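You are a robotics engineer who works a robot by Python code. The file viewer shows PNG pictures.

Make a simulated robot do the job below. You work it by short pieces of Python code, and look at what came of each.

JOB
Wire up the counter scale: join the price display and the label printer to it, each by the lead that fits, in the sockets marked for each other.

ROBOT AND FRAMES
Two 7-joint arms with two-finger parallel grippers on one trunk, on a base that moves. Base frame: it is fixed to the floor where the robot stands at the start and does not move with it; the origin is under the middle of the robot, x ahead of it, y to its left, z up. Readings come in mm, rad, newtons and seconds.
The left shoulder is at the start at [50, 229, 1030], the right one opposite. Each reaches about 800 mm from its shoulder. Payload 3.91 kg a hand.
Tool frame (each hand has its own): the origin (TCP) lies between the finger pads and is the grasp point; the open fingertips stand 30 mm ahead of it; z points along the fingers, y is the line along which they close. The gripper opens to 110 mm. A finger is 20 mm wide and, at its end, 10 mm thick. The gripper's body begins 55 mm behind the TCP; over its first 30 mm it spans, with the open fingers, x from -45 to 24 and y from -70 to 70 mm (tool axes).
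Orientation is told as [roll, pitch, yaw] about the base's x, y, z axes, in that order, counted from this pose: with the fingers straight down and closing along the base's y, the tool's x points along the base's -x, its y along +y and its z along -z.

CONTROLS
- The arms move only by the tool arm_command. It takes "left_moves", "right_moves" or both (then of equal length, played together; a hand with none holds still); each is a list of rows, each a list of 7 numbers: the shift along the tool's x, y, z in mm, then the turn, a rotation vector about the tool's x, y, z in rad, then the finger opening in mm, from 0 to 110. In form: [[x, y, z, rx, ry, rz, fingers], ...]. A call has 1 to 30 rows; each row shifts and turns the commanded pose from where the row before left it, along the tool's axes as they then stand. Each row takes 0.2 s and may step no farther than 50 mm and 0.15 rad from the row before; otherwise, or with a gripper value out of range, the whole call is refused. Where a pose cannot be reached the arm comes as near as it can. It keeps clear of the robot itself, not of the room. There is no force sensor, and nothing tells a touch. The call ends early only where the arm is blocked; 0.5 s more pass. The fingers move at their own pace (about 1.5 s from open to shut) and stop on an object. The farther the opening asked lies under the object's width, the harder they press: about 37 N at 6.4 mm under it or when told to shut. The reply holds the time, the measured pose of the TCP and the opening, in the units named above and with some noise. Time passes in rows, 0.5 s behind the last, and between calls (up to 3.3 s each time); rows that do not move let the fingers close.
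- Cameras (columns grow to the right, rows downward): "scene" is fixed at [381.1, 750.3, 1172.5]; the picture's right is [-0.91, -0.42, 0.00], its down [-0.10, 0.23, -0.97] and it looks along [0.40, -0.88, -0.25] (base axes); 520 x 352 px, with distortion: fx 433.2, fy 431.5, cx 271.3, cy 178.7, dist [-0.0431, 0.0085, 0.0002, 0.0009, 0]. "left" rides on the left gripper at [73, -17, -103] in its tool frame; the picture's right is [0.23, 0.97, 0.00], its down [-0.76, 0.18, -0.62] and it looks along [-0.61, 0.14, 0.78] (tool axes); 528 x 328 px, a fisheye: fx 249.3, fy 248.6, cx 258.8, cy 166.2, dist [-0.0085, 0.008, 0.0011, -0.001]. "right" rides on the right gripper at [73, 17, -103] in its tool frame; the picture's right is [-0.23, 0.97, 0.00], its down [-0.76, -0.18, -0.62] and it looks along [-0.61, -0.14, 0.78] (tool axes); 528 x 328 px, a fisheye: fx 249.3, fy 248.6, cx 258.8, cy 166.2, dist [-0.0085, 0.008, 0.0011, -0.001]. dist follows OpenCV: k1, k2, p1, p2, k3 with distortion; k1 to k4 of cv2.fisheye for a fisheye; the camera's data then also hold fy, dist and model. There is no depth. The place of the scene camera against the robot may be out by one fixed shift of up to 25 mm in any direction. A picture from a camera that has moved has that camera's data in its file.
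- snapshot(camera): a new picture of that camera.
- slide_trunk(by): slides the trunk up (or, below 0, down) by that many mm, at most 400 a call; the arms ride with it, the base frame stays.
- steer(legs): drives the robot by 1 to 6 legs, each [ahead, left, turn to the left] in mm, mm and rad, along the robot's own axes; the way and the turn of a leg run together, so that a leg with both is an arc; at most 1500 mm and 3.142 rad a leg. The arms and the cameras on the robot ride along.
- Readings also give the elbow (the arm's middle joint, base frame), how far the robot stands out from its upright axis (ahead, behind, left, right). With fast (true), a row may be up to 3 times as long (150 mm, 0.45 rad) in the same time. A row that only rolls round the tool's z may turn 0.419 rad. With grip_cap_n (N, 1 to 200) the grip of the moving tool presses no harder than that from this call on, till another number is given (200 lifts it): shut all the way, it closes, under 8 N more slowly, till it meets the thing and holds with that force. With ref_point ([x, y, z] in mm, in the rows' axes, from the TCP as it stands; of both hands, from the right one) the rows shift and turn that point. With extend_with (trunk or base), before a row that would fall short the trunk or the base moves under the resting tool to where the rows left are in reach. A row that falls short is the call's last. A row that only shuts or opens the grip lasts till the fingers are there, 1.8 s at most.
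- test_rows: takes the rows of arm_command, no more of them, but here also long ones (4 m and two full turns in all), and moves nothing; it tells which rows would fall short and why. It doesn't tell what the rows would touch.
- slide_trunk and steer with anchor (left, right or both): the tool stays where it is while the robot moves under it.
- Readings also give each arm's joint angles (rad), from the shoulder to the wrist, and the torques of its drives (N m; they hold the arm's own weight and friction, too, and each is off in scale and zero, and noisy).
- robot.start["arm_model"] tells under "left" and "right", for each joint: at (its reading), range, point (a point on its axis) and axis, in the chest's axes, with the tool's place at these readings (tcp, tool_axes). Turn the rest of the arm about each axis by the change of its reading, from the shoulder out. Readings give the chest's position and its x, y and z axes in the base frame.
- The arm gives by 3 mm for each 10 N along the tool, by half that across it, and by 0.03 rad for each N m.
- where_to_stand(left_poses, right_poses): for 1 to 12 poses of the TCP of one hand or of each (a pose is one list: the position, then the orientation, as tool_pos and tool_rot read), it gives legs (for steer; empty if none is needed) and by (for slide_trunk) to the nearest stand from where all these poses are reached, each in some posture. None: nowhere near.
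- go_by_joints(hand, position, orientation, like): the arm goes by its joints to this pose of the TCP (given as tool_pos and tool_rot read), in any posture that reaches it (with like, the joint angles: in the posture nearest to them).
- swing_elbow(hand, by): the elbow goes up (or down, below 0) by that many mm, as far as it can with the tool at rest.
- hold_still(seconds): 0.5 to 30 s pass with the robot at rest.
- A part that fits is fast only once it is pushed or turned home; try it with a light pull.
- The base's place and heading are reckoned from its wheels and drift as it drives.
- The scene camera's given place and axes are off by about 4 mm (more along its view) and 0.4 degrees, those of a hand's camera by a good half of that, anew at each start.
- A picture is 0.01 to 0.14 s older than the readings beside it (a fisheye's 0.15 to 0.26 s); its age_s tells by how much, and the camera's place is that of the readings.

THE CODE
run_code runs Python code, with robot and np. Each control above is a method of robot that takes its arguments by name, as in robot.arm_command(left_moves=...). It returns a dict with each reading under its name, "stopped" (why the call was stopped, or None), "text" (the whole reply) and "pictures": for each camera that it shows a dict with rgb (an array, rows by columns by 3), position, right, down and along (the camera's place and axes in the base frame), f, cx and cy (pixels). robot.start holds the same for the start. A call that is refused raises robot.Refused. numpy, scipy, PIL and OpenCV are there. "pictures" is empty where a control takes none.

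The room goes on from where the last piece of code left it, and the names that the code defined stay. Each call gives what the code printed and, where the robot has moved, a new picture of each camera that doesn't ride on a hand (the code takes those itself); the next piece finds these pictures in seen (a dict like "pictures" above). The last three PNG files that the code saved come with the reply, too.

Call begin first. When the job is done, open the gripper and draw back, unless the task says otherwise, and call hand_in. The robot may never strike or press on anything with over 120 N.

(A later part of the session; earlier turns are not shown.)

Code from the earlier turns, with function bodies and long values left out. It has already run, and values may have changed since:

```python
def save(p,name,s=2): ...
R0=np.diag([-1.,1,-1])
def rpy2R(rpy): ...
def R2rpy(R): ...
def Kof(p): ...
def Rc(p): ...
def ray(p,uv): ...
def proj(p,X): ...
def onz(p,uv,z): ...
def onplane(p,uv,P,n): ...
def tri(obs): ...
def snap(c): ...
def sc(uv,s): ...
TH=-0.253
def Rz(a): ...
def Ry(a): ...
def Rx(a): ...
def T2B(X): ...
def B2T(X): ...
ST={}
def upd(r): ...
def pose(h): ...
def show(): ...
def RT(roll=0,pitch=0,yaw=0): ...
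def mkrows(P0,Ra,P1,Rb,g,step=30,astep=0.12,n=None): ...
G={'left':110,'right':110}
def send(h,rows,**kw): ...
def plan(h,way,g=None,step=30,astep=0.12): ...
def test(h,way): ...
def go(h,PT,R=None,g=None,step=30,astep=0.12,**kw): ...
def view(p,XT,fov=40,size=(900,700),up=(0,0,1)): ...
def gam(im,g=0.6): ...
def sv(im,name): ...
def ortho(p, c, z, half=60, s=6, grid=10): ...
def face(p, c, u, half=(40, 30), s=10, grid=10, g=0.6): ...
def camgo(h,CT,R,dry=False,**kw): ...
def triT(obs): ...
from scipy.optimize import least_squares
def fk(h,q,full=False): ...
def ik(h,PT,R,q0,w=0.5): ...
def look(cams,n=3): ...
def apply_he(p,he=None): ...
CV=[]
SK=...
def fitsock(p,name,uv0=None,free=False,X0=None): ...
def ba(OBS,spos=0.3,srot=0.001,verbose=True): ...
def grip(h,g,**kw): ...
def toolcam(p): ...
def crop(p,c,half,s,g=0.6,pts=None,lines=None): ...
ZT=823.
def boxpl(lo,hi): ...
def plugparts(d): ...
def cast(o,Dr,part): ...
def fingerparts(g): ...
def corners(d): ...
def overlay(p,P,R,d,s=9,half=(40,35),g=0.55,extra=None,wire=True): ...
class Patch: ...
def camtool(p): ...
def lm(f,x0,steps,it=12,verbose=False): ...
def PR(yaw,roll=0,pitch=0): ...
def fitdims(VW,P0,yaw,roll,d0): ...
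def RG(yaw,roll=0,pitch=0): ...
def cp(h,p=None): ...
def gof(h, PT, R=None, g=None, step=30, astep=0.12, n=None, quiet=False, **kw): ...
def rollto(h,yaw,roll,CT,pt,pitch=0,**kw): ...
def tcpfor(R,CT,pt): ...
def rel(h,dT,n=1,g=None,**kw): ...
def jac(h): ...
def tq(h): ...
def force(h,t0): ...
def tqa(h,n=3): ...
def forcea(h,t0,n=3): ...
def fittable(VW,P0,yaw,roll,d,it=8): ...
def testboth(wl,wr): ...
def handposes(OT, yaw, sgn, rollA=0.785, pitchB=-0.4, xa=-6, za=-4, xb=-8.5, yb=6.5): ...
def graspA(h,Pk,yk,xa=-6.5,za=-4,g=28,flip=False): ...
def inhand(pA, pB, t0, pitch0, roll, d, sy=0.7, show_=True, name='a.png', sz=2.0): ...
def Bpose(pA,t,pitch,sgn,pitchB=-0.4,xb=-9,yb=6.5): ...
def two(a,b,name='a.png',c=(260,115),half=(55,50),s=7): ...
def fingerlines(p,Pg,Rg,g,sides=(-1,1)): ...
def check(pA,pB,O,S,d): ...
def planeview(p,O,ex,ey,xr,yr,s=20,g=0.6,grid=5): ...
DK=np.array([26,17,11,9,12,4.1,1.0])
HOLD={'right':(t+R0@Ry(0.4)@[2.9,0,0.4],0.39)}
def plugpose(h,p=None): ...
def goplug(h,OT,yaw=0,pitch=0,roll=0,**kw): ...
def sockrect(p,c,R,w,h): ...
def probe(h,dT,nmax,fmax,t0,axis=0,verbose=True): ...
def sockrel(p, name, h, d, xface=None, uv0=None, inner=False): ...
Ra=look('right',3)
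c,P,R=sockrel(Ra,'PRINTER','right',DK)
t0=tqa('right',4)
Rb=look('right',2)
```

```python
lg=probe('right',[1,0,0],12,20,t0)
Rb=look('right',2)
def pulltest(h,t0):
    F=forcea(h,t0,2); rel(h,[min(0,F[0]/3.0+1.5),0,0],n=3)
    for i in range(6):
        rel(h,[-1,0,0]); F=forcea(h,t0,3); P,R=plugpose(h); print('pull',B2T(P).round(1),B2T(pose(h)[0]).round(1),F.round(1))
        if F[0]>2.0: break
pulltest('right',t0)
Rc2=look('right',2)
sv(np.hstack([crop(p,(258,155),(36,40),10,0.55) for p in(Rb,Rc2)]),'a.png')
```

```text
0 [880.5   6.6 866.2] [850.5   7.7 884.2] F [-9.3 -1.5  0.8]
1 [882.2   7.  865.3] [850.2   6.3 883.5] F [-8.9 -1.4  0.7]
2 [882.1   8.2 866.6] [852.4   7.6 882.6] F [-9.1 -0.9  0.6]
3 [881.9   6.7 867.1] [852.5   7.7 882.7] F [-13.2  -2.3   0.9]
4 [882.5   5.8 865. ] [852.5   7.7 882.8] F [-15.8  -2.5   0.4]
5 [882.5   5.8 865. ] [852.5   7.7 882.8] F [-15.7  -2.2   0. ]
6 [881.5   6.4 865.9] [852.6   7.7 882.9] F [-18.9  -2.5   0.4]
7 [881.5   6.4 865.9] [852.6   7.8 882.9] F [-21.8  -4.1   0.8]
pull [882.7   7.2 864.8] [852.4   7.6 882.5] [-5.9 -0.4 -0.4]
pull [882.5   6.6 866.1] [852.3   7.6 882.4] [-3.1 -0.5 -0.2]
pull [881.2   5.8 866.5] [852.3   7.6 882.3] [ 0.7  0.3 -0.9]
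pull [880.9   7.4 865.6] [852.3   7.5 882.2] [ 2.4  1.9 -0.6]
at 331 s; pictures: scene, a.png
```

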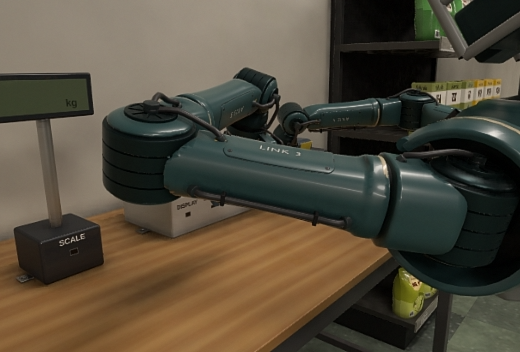

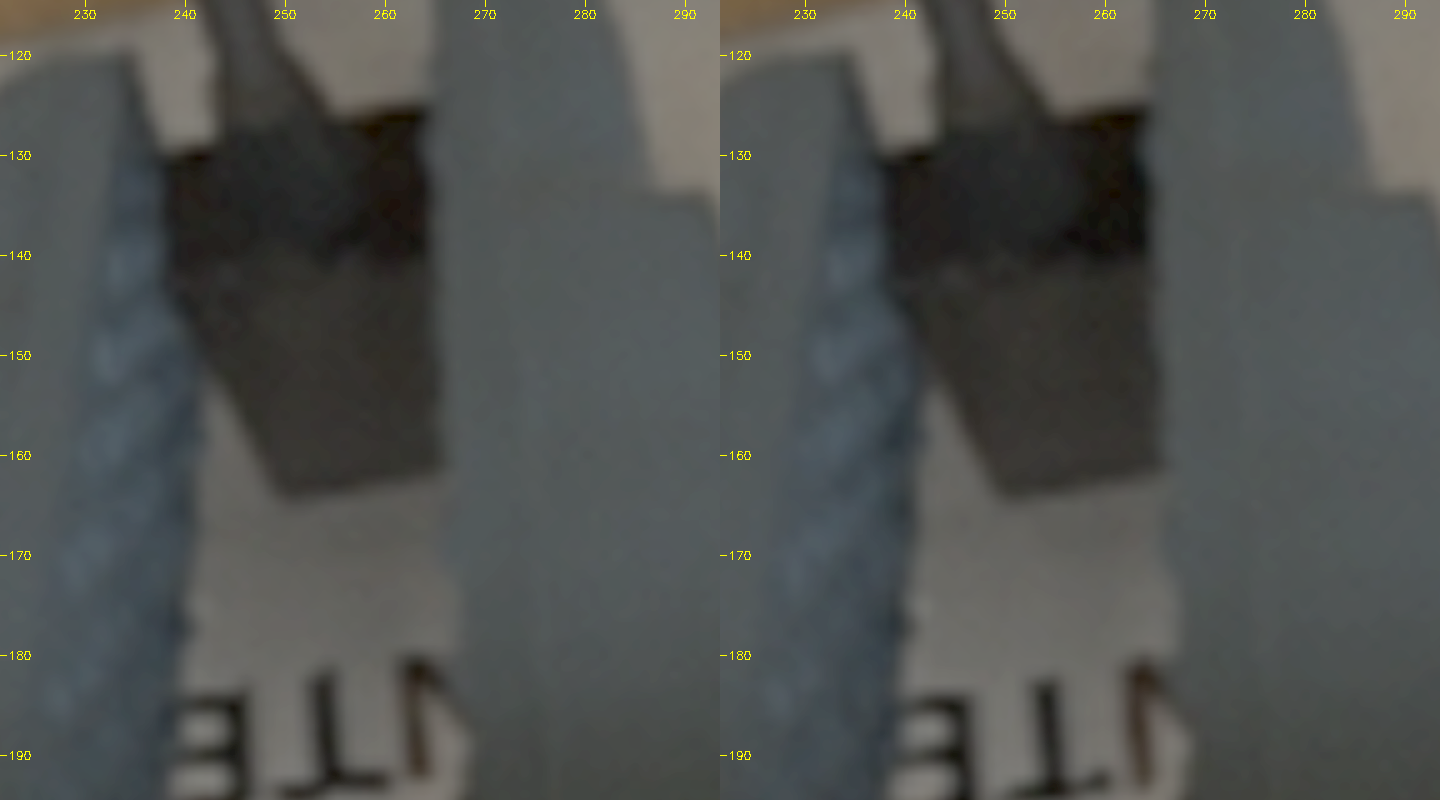

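```python
rel('right',[6,0,0],n=3); print(forcea('right',t0,2)); rel('right',[-4.5,0,0],n=3); print(forcea('right',t0,2))
grip('right',36)
send('right',[[0,0,-8,0,0,0,36]]*6)
gof('right',[740,-90,990],RG(0,0,-0.3),g=110)
Ra=look('right',2); save(Ra,'right.png')
gof('right',[700,-335,915],RG(0,0,0),g=40)
Rb=look('right',3); save(Rb,'b.png'); sv(crop(Rb,proj(Rb,T2B([715,-352,832])),(70,60),7),'a.png'); show()
```

```text
[-12.103   0.629   0.039]
[-0.786  2.034 -0.947]
right grip 35.7
right at [739.6 -89.8 989.5] err [-0.4  0.2 -0.5] rot err [-0.003 -0.006  0.   ] g 110.0
right at [ 700.4 -333.   911. ] err [ 0.4  2.  -4. ] rot err [0.002 0.002 0.   ] g 39.7
left T [719.8 262.4 959.4] rpyT [-0.003 -0.4   -0.298] g 60.0 q [1.787, 0.7, -1.494, 1.951, -1.663, 1.48, -2.169] elb [ 546.  562. 1087.]
right T [ 700.  -333.9  913.8] rpyT [0. 0. 0.] g 39.7 q [1.822, 1.272, -1.669, 1.464, -1.511, 1.723, -2.951] elb [ 406. -372. 1059.]
base [249.2 149.    0. ] -0.255 chest z 1033.4 out [500.0, 295.0, 473.0, 575.0]
at 342 s; pictures: scene, right.png, b.png, a.png
```

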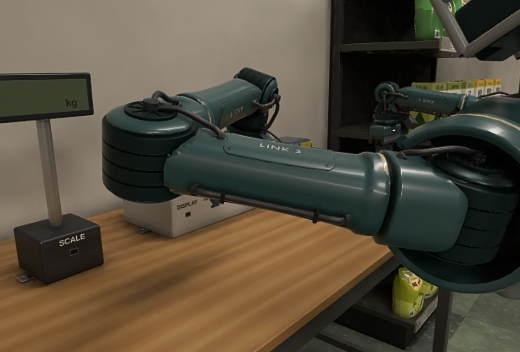

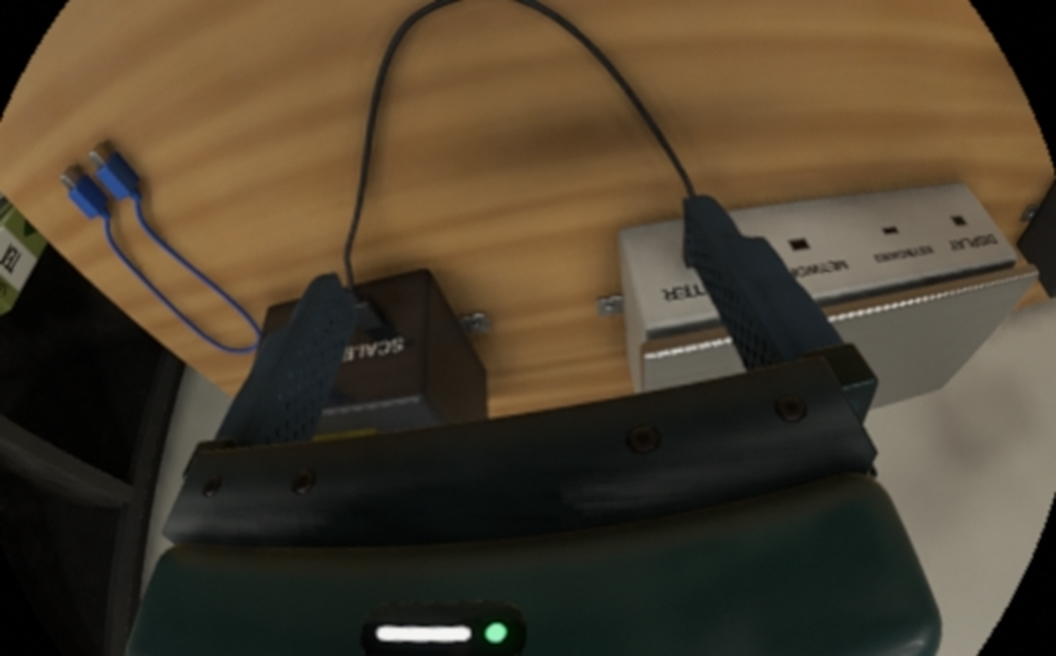

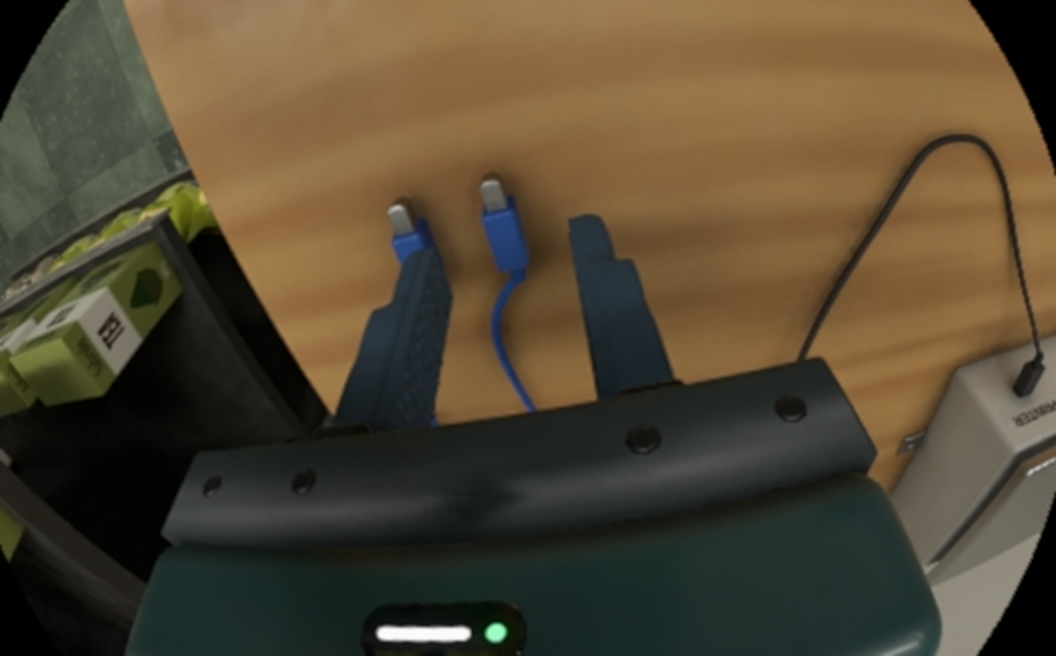

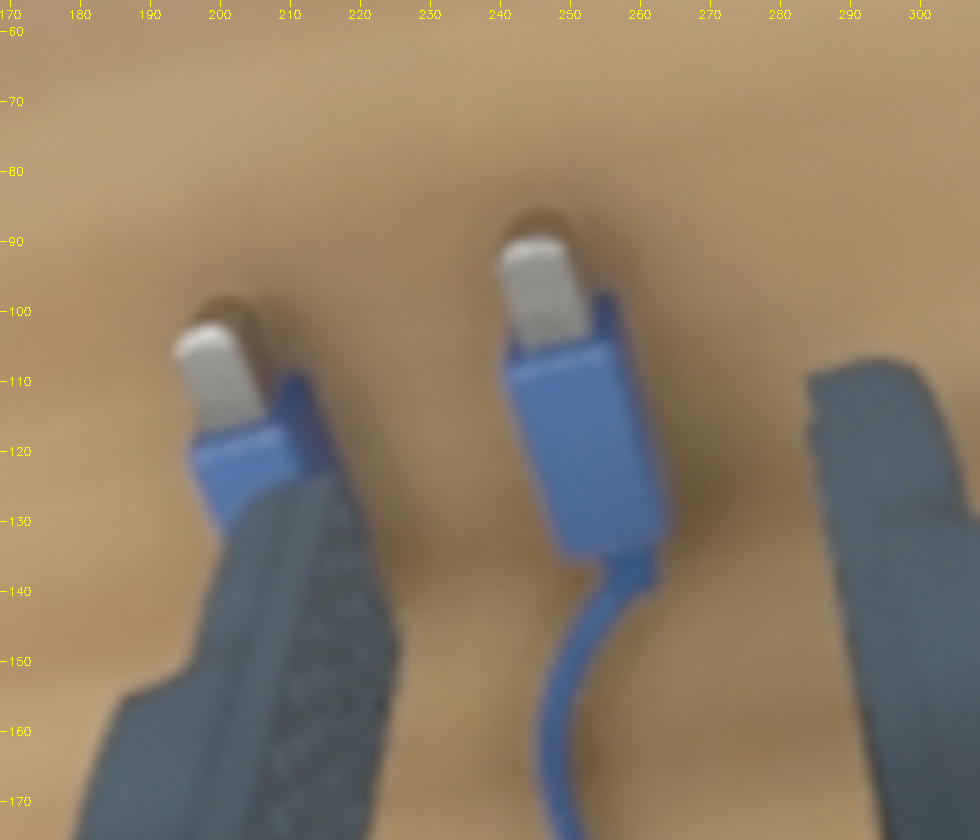

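```python
DB=np.array([26,17,13,13,12,8,1.0])
Pf=onz(Rb,(248.5,106),ZT+17); Pr=onz(Rb,(256.5,134),ZT+17); d=B2T(Pf-Pr); yb_=np.arctan2(d[1],d[0]); print(B2T(Pf),B2T(Pr),yb_)
Pb,yb_=fittable([Rb],Pf-[0,0,8.5],yb_,np.pi/2,DB)
sv(np.hstack([overlay(p,Pb,PR(yb_,np.pi/2),DB,s=7,half=(36,36)) for p in(Rb,CV[7],CV[9])]),'a.png')
print('black loop tip',B2T(onz(Rb,sc([960,138],2),825)))
FL=Rz(np.pi)
gof('left',[680,470,980],RG(0,0,-0.4))
PA,RA,PB,RB=handposes([700,240,880],0,+1); RAf=RA@FL
test('right',[([700,-335,858],RG(yb_)@FL),([610,-320,890],RG(np.pi)@FL),([600,-150,890],RG(2.0)@FL),([600,100,890],RG(1.57)@FL),([620,240,890],RG(0.8)@FL)])
q=np.array(ST['right_joint angles']);q[6]=1.0
print(ik('right',PA,RAf,q),ik('left',PB,RB,np.array(ST['left_joint angles'])))
```

```text
[ 703.676 -340.86   840.   ] [ 730.221 -340.8    840.   ] -3.1393595727416796
plug [ 703.4 -341.2  831.5] yaw -3.129 rms 2.49
black loop tip [ 703.544 -101.974  825.   ]
left at [681.2 468.8 980.1] err [ 1.2 -1.2  0.1] rot err [ 0.006 -0.003 -0.007] g 60.0
every row is in reach
(array([ 1.448,  0.418, -1.418,  1.674, -1.384,  0.948,  1.16 ]), np.float64(0.0009120487519578082), array([ 587.848, -188.197, 1000.729])) (array([ 1.357,  1.088, -1.397,  2.26 , -1.802,  0.768, -1.751]), np.float64(0.0020835819701112727), array([ 459.909,  643.457, 1002.604]))
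at 344 s; pictures: scene, a.png
```

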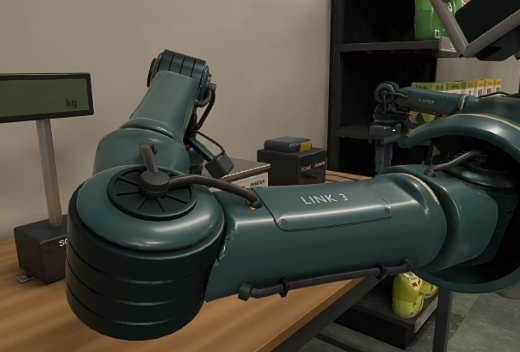

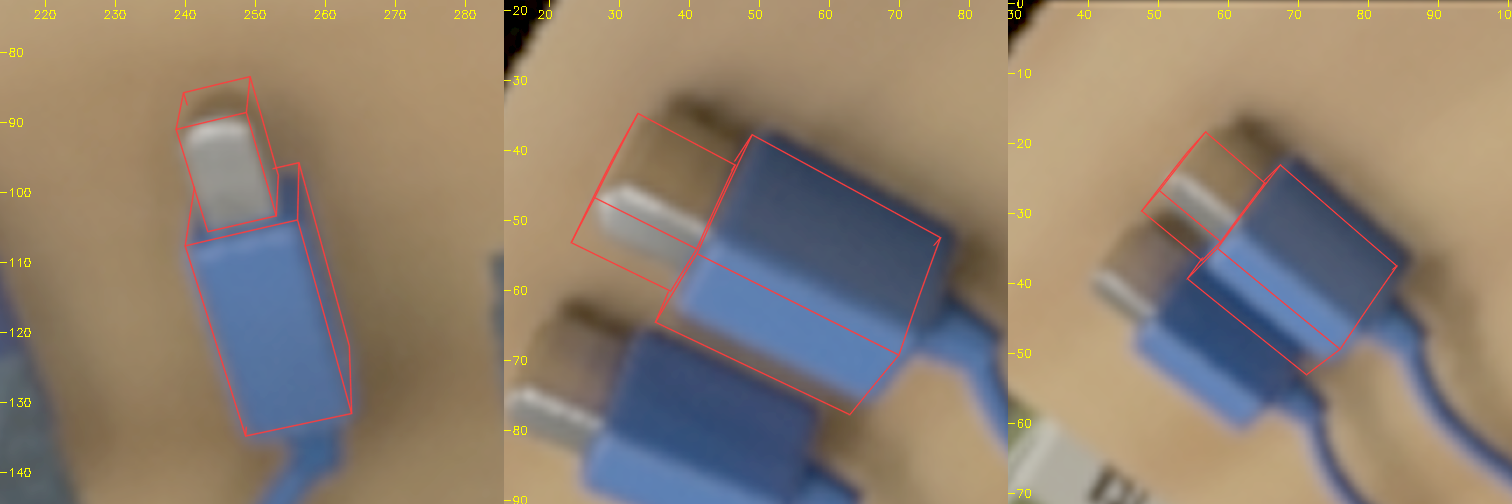

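```python
DB=np.array([26,17,13,12.5,12,8,1.0])
Pb=T2B([704,-340.5,831.5])
PA,RA=graspA('right',Pb,yb_,xa=-6,g=30,flip=True)
Ra=look('right',2)
Pb2,y2=fittable([Ra],Pb,yb_,np.pi/2,DB)
Pg,Rg=camtool(Ra); print('in tool',Rg.T@(Pb2-Pg))
sv(overlay(Ra,Pb2,PR(y2,np.pi/2),DB,half=(50,40)),'a.png')
```

```text
right at [ 699.4 -336.9  881.6] err [-0.6  3.7  2.1] rot err [-0.001  0.003 -0.003] g 29.5
right at [ 700.1 -342.1  861.6] err [ 0.1 -1.5 -0.9] rot err [-0.001  0.002 -0.002] g 29.5
right at [ 698.9 -342.3  857. ] err [-1.1 -1.7 -0.5] rot err [ 0.006 -0.005  0.004] g 29.5
plug [ 701.7 -340.7  831.5] yaw -3.124 rms 3.52
in tool [-2.927  1.545 25.288]
at 348 s; pictures: scene, a.png
```

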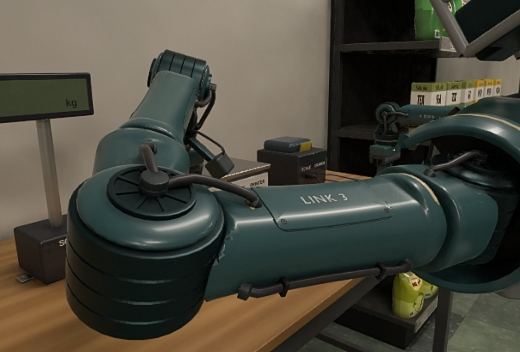

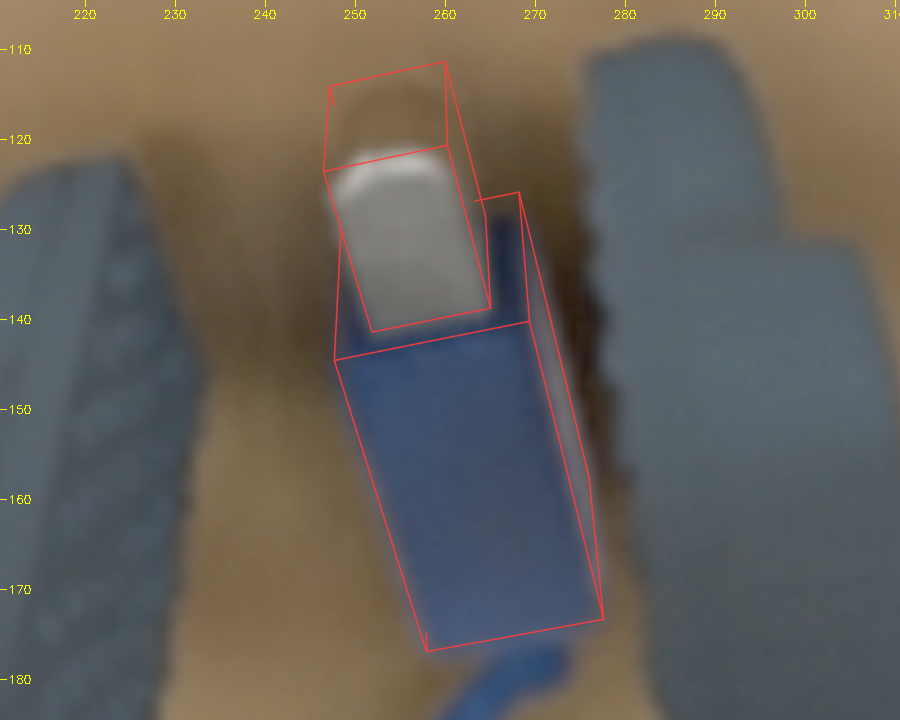

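```python
send('right',[[1.5,1.5,0,0,0,0,30]])
grip('right',0,grip_cap_n=25)
rel('right',[-5,0,25],n=4)
Ra=look('right',1)
gof('right',[600,-320,890],RG(2.9)@FL,step=12)
gof('right',[585,-150,890],RG(2.0)@FL,step=12)
gof('right',[585,0,890],RG(1.57)@FL,step=12)
Rb=look('right',1); save(Rb,'right.png'); sv(crop(Ra,(258,140),(50,50),7),'a.png'); show()
```

```text
right grip 13.0
right at [ 600.1 -320.4  891.2] err [ 0.1 -0.4  1.2] rot err [-0.005  0.004 -0.003] g 13.0
right at [ 583.4 -148.8  890.6] err [-1.6  1.2  0.6] rot err [ 0.001 -0.001  0.003] g 13.0
right at [585.1  -0.2 889.1] err [ 0.1 -0.2 -0.9] rot err [-0.002  0.003  0.002] g 13.0
left T [681.6 469.5 979.9] rpyT [ 0.008 -0.403 -0.006] g 60.0 q [1.806, 1.279, -1.388, 2.08, -1.604, 1.618, -2.349] elb [ 405.  672. 1054.]
right T [586.3   0.3 889.4] rpyT [ 0.     0.001 -1.567] g 13.0 q [1.806, 0.822, -1.63, 2.239, -1.374, 1.56, -0.166] elb [ 518. -295. 1077.]
base [249.3 149.1   0. ] -0.255 chest z 1025.8 out [451.0, 295.0, 585.0, 503.0]
at 360 s; pictures: scene, right.png, a.png
```

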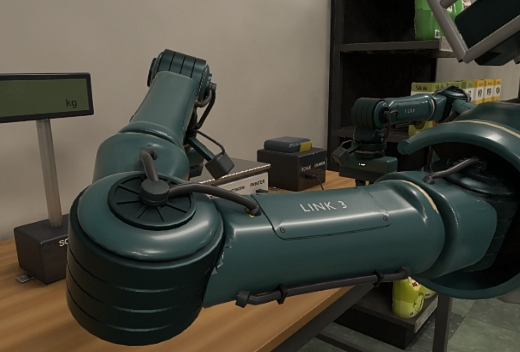

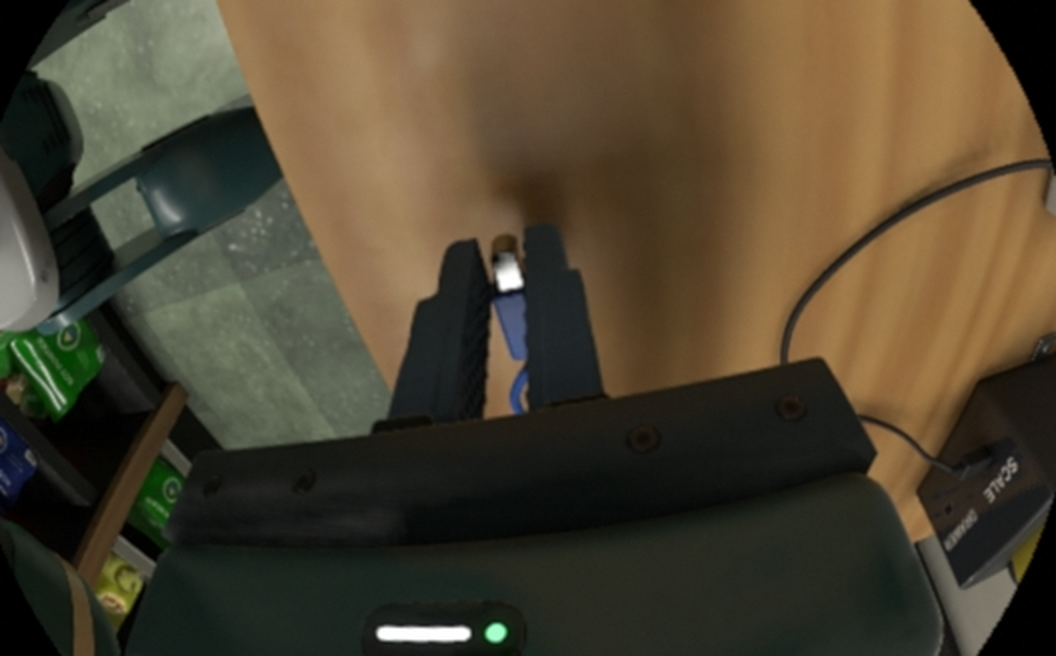

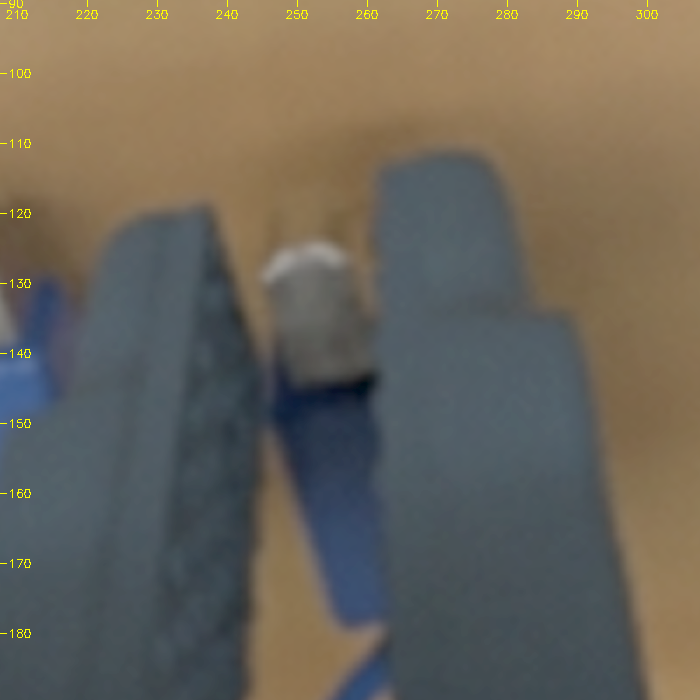

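```python
gof('left',[760,300,980],RG(-0.7,0,-0.45),g=110)
La=look('left',1)
gof('right',[585,110,890],RG(1.57)@FL,step=10)
Lb,Rb=look(['left','right'],1)
sv(np.hstack([gam(view(p,[680,-180,825],fov=70,size=(760,600))['rgb'],0.7) for p in(La,Lb)]),'a.png'); save(Lb,'left.png')
```

```text
left at [759.7 302.7 982.9] err [-0.3  2.7  2.9] rot err [-0.005  0.001  0.002] g 109.9
right at [585.6 109.5 890.4] err [ 0.6 -0.5  0.4] rot err [0.001 0.001 0.003] g 13.0
at 366 s; pictures: scene, a.png, left.png
```

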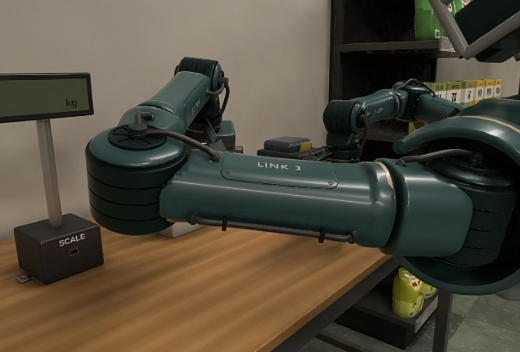

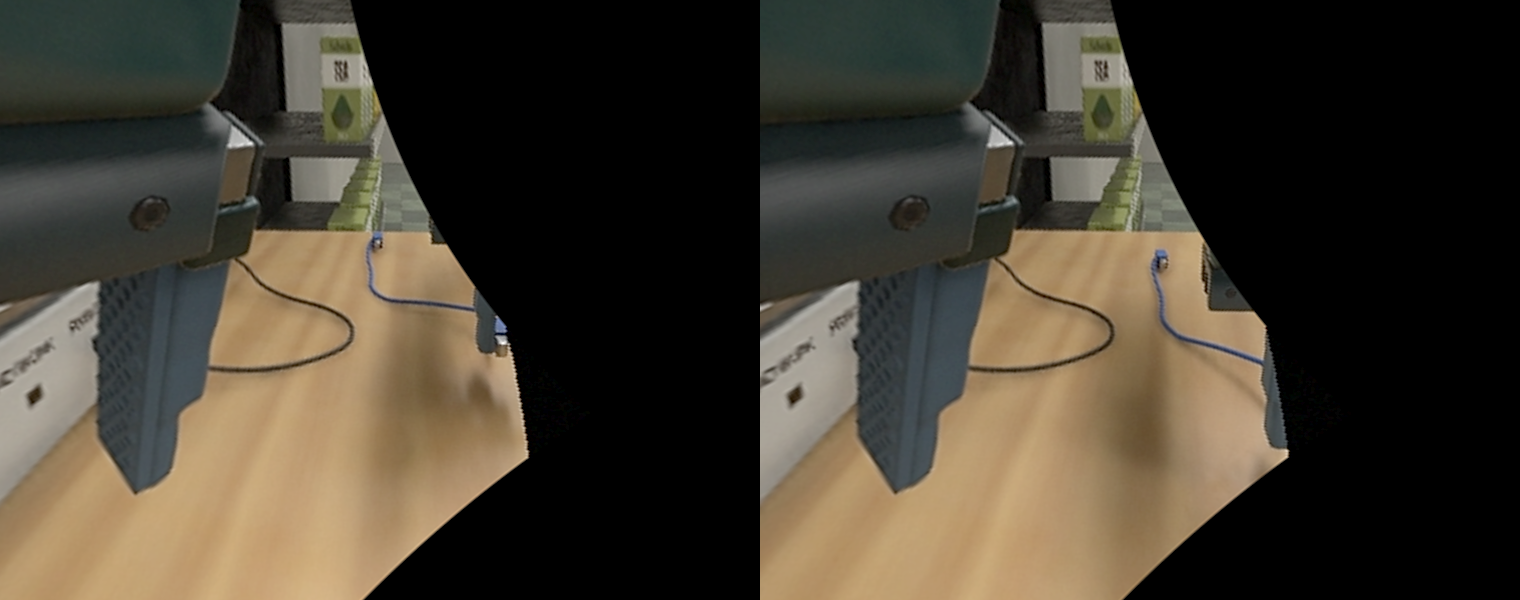

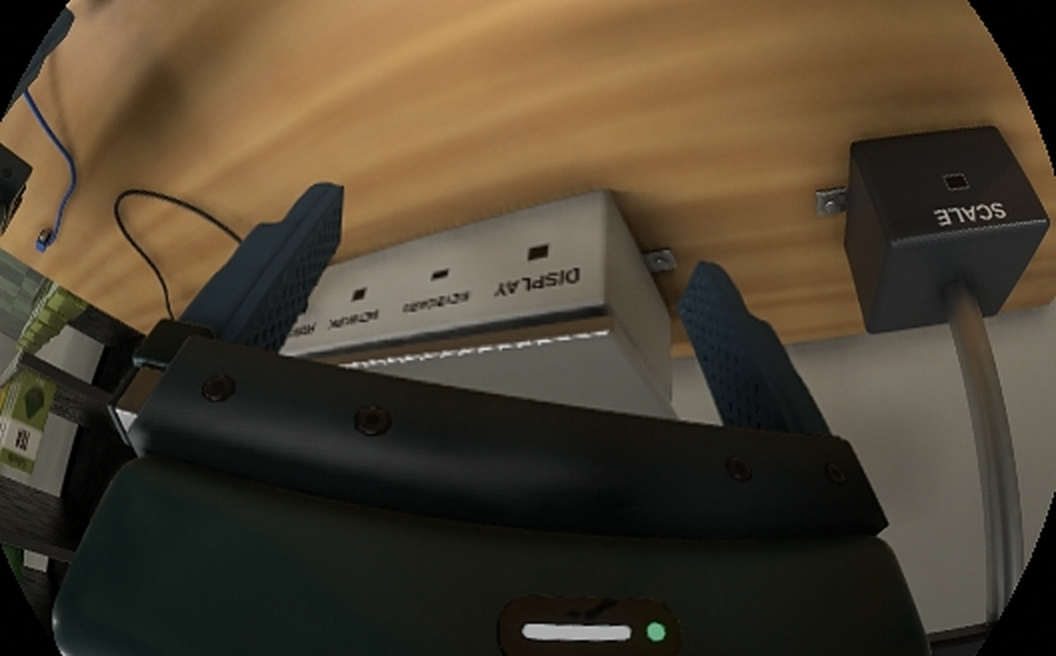

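```python
gof('left',[720,500,990],RG(-0.3,-0.3,-0.4),g=36)
PA,RA,PB,RB=handposes([700,240,880],0,+1); RAf=RA@FL
test('right',[([600,290,890],RG(1.2)@FL),([660,260,895],RG(0.4)@FL),(PA,RAf)])
gof('right',[600,290,890],RG(1.2)@FL,step=10)
gof('right',[660,260,897],RG(0.4)@FL,step=10,astep=0.1)
gof('right',PA,RAf,step=10,astep=0.08)
Ra=look('right',2); save(Ra,'right.png'); show()
```

```text
left at [721.1 500.  985.9] err [ 1.1 -0.  -4.1] rot err [0.003 0.001 0.   ] g 50.2
every row is in reach
right at [599.  289.1 891.2] err [-1.  -0.9  1.2] rot err [ 0.005 -0.006 -0.002] g 13.0
right at [662.5 260.9 898.1] err [2.5 0.9 1.1] rot err [ 0.     0.002 -0.001] g 13.0
right at [704.  222.  897.1] err [ 0.   0.4 -1.3] rot err [-0.006  0.002  0.004] g 13.0
left T [721.8 500.3 986.2] rpyT [-0.317 -0.38  -0.175] g 36.2 q [1.674, 1.297, -1.304, 1.717, -1.274, 1.484, -2.908] elb [ 404.  670. 1046.]
right T [703.8 221.2 896.8] rpyT [-0.779  0.003 -3.137] g 13.0 q [1.529, 0.424, -1.513, 1.677, -1.311, 0.885, 1.143] elb [ 587. -190. 1020.]
base [249.2 149.    0. ] -0.255 chest z 1033.4 out [554.0, 295.0, 583.0, 396.0]
at 379 s; pictures: scene, right.png
```

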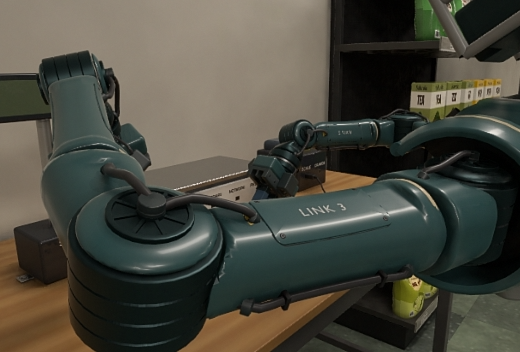

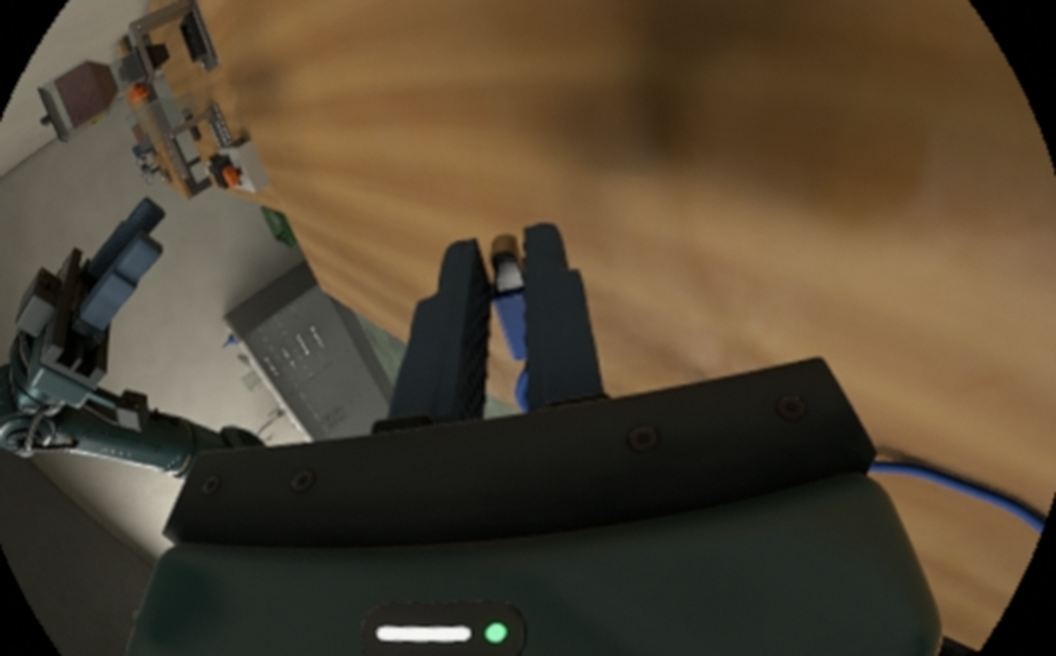

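```python
def Bpose(pA,t,pitch,sgn,pitchB=-0.4,xb=-9,yb=6.5,flip=False):
    Pg,Rg=camtool(pA); S=(Rg@FL if flip else Rg)@R0@Ry(pitch); O=Pg+Rg@np.array(t,float)
    SB=S@Rx(-sgn*np.pi/2); RB=SB@Ry(pitchB)@R0; PB=O+SB@[xb,0,-yb]-RB@[-10,0,30]
    return B2T(PB),RB,O,S
tA=[-4.7,-0.6,25.5]
PB,RB,O,S=Bpose(Ra,tA,0,+1,xb=-10,yb=7.5,flip=True)
SB=S@Rx(-np.pi/2); upB=B2T(SB[:,2]); fw=B2T(S[:,0]); print(upB,fw)
test('left',[(PB+upB*100-fw*20,RB),(PB+upB*45-fw*5,RB),(PB,RB)])
gof('left',PB+upB*100-fw*20,RB,g=34)
gof('left',PB+upB*45-fw*5,RB,step=15)
La,Ra=look(['left','right'],2)
save(La,'left.png'); check(Ra,La,O,S,DB); show()
```

```text
[-0.002  0.712  0.702] [ 1.     0.004 -0.001]
every row is in reach
left at [644.2 320.9 962.5] err [-3.9 -2.   1.5] rot err [-0.001  0.003  0.   ] g 34.1
left at [665.6 285.6 923.5] err [2.4 1.8 1.1] rot err [ 0.001 -0.    -0.   ] g 34.1
left T [664.3 286.  923.9] rpyT [-0.833 -0.275  0.297] g 34.1 q [1.426, 1.213, -1.372, 2.278, -1.6, 0.787, -1.892] elb [ 429.  660. 1023.]
right T [703.9 221.1 896.7] rpyT [-0.779  0.003 -3.137] g 13.0 q [1.52, 0.426, -1.518, 1.677, -1.316, 0.878, 1.14] elb [ 590. -191. 1023.]
base [249.3 149.1   0. ] -0.255 chest z 1036.9 out [554.0, 295.0, 575.0, 396.0]
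at 383 s; pictures: scene, left.png, a.png
```

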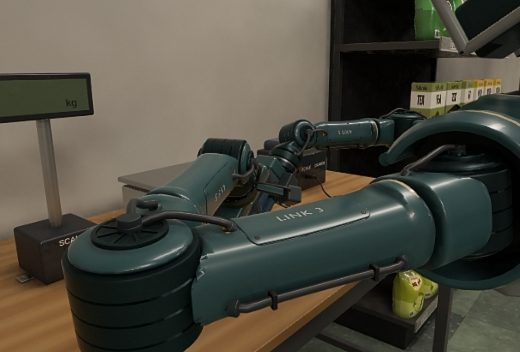

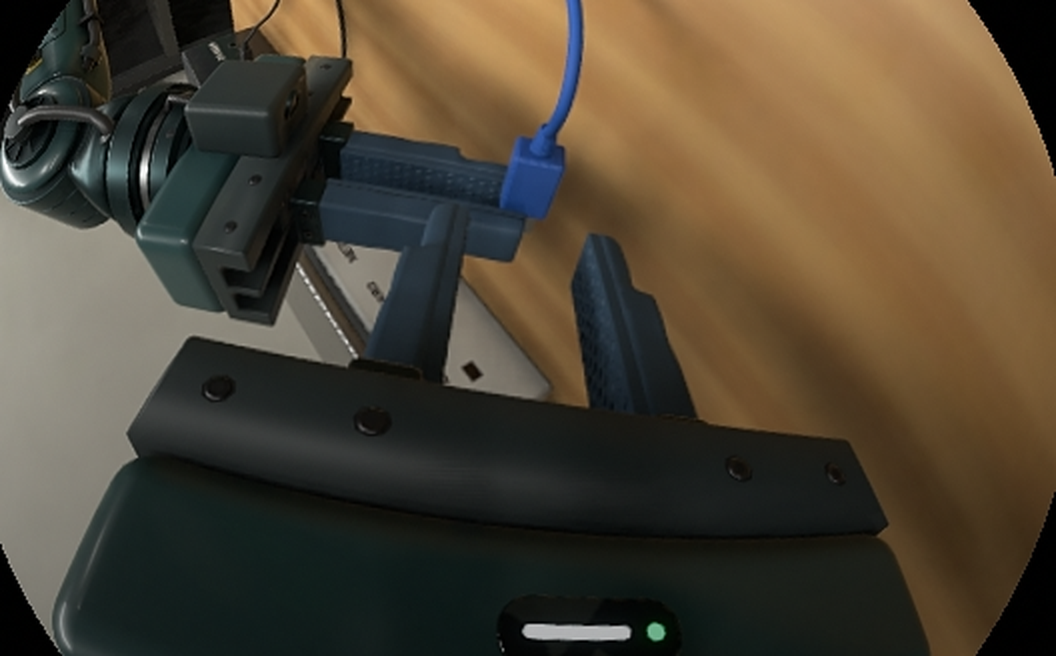

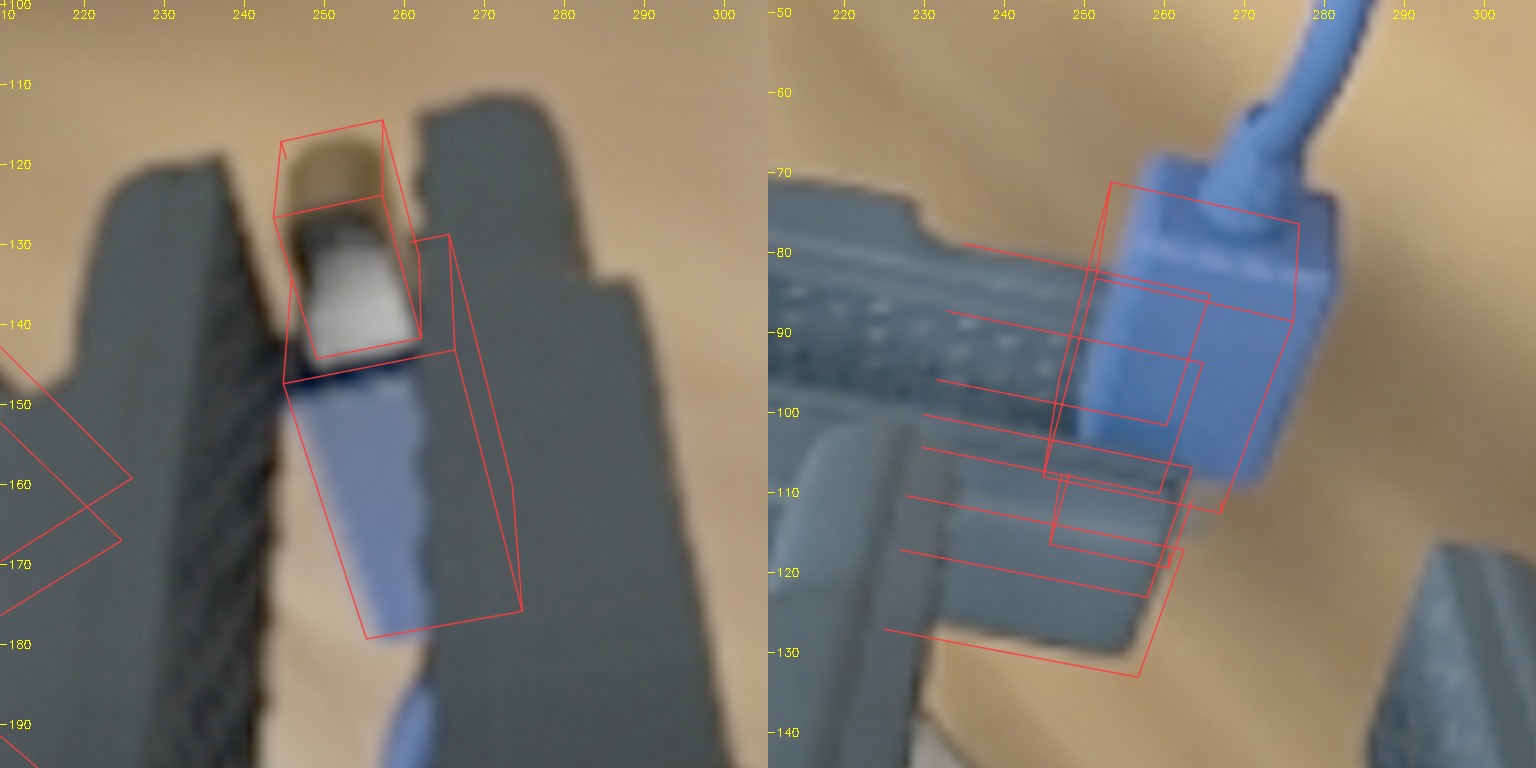

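```python
tA=[-7,-0.8,28.8]
PB,RB,O,S=Bpose(Ra,tA,0,+1,xb=-9,yb=7.5,flip=True)
gof('left',PB+upB*22-fw*4,RB,step=8)
gof('left',PB+upB*7-fw*3,RB,step=4)
La,Ra=look(['left','right'],2); check(Ra,La,O,S,DB)
```

```text
left at [664.3 269.3 904.1] err [ 1.4 -0.6  0.1] rot err [ 0.001  0.001 -0.001] g 34.1
left at [663.5 258.9 896.2] err [-0.4 -0.3  2.7] rot err [-0.002  0.003 -0.002] g 34.1
at 386 s; pictures: scene, a.png
```

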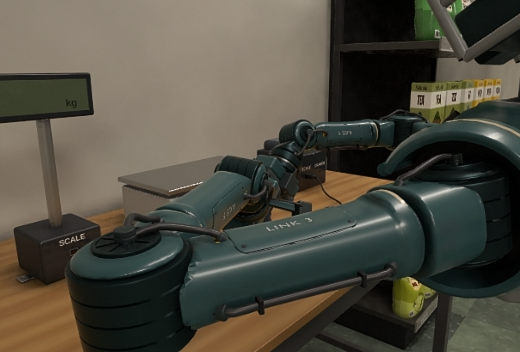

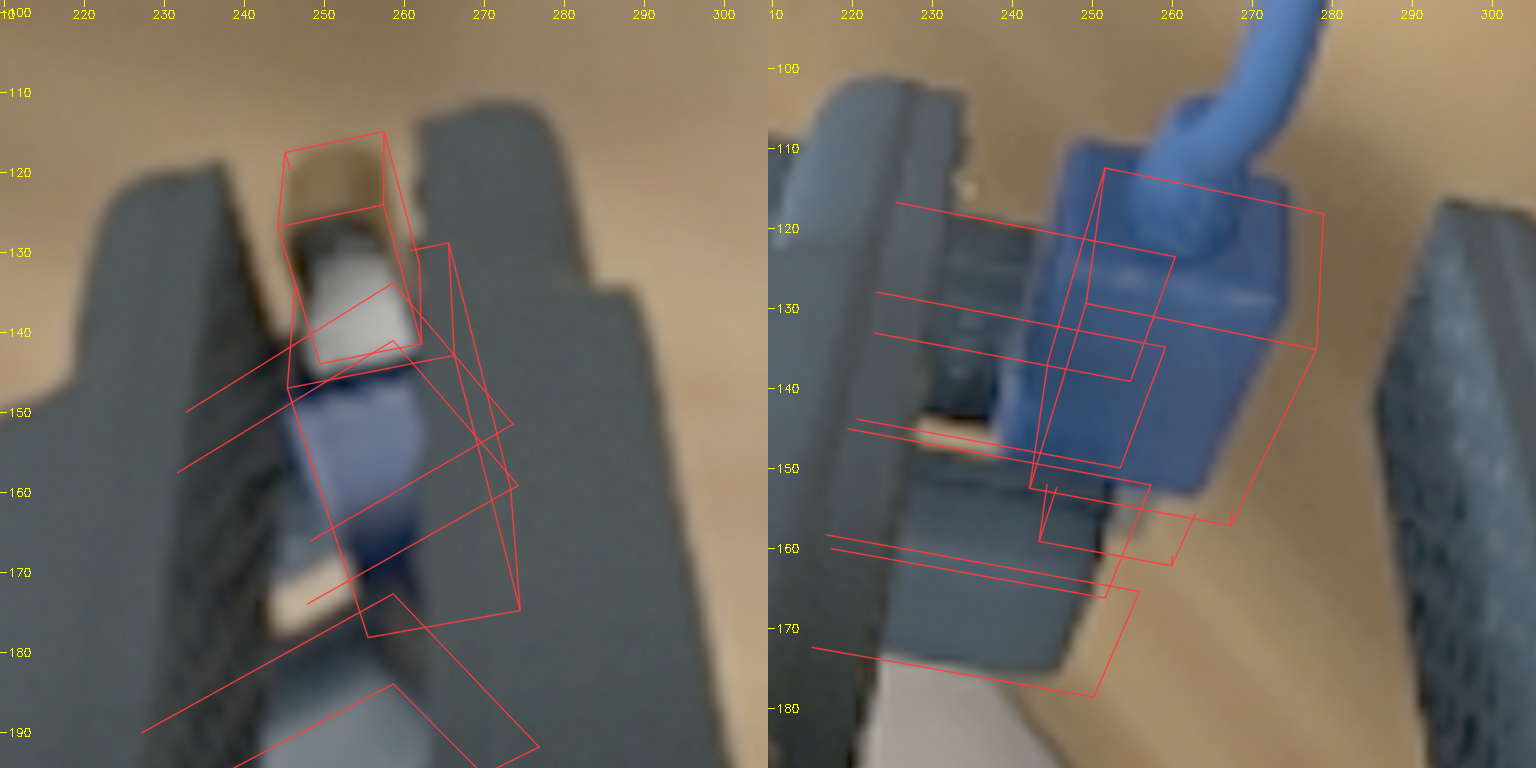

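```python
def clickfit(p,pts,t0,pitch,d,prior=3.):
    q=toolcam(p); Rp=R0@Ry(pitch); L,W,T=d[:3]
    X=np.array([[-L*a,W/2*b,T/2*c] for (a,b,c),_ in pts]); U=np.array([u for _,u in pts],float)
    s=least_squares(lambda t:np.r_[(proj(q,t+X@Rp.T)-U).ravel()/0.7,(t-t0)/prior],t0)
    print('t',s.x.round(2),'res',(s.fun[:-3]*.7).round(1)); return s.x
Pg,Rg=camtool(La); tnow=Rg.T@(O-Pg); print('by poses',tnow)
tn=clickfit(La,[((1,-1,-1),(246.7,108.3)),((1,1,-1),(275.2,114)),((1,-1,1),(243.7,124.3)),((1,1,1),(274.3,130.3)),((0,1,1),(263.5,154)),((0,-1,1),(238,149))],tnow,0.4,DB)
twant=np.array([-10,0.3,30])+R0@Ry(.4)@[9.5,0,7.5]; print(twant, 'move',tn-twant,'in plug axes',(R0@Ry(.4)).T@(tn-twant))
```

```text
by poses [-21.216   2.127  35.987]
t [-18.28  -1.25  35.01] res [ 0.3 -0.4 -0.3 -0.3  0.7  0.6 -0.5  0.5 -0.  -0.3 -0.1 -0.1]
[-21.671   0.3    26.792] move [ 3.39  -1.546  8.216] in plug axes [ 0.077 -1.546 -8.888]
at 386 s; pictures: none, as the robot has not moved
```

```python
mv=(tn-twant)/3; G['left']=28
send('left',[[*map(float,mv),0,0,0,28]]*3)
La,Ra=look(['left','right'],1)
grip('left',0,grip_cap_n=45)
Lb,Rb=look(['left','right'],1)
grip('right',28)
send('right',[[0,0,-4,0,0,0,28]]*4+[[2,0,-10,0,0,0,28]]*3)
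G['right']=70; send('right',[[0,-4,0,0,0,0,70]]*4)
Lc,Rc_=look(['left','right'],3)
sv(np.vstack([np.hstack([crop(p,(260,135),(50,55),5) for p in r]) for r in((La,Lb,Lc),(Ra,Rb,Rc_))]),'b.png')
HOLD['left']=(twant.copy(),0.4)
P,R=plugpose('left',Lc); print(R.T@(Rc_['position']-P))
sv(np.hstack([planeview(Rc_,P-R[:,1]*7,R[:,0],R[:,2],(-22,18),(-16,16)),overlay(Lc,P,R,DB,s=10,half=(36,32))]),'a.png')
```

```text
left grip 16.7
right grip 28.0
[  89.127 -178.877   -3.227]
at 395 s; pictures: scene, b.png, a.png
```

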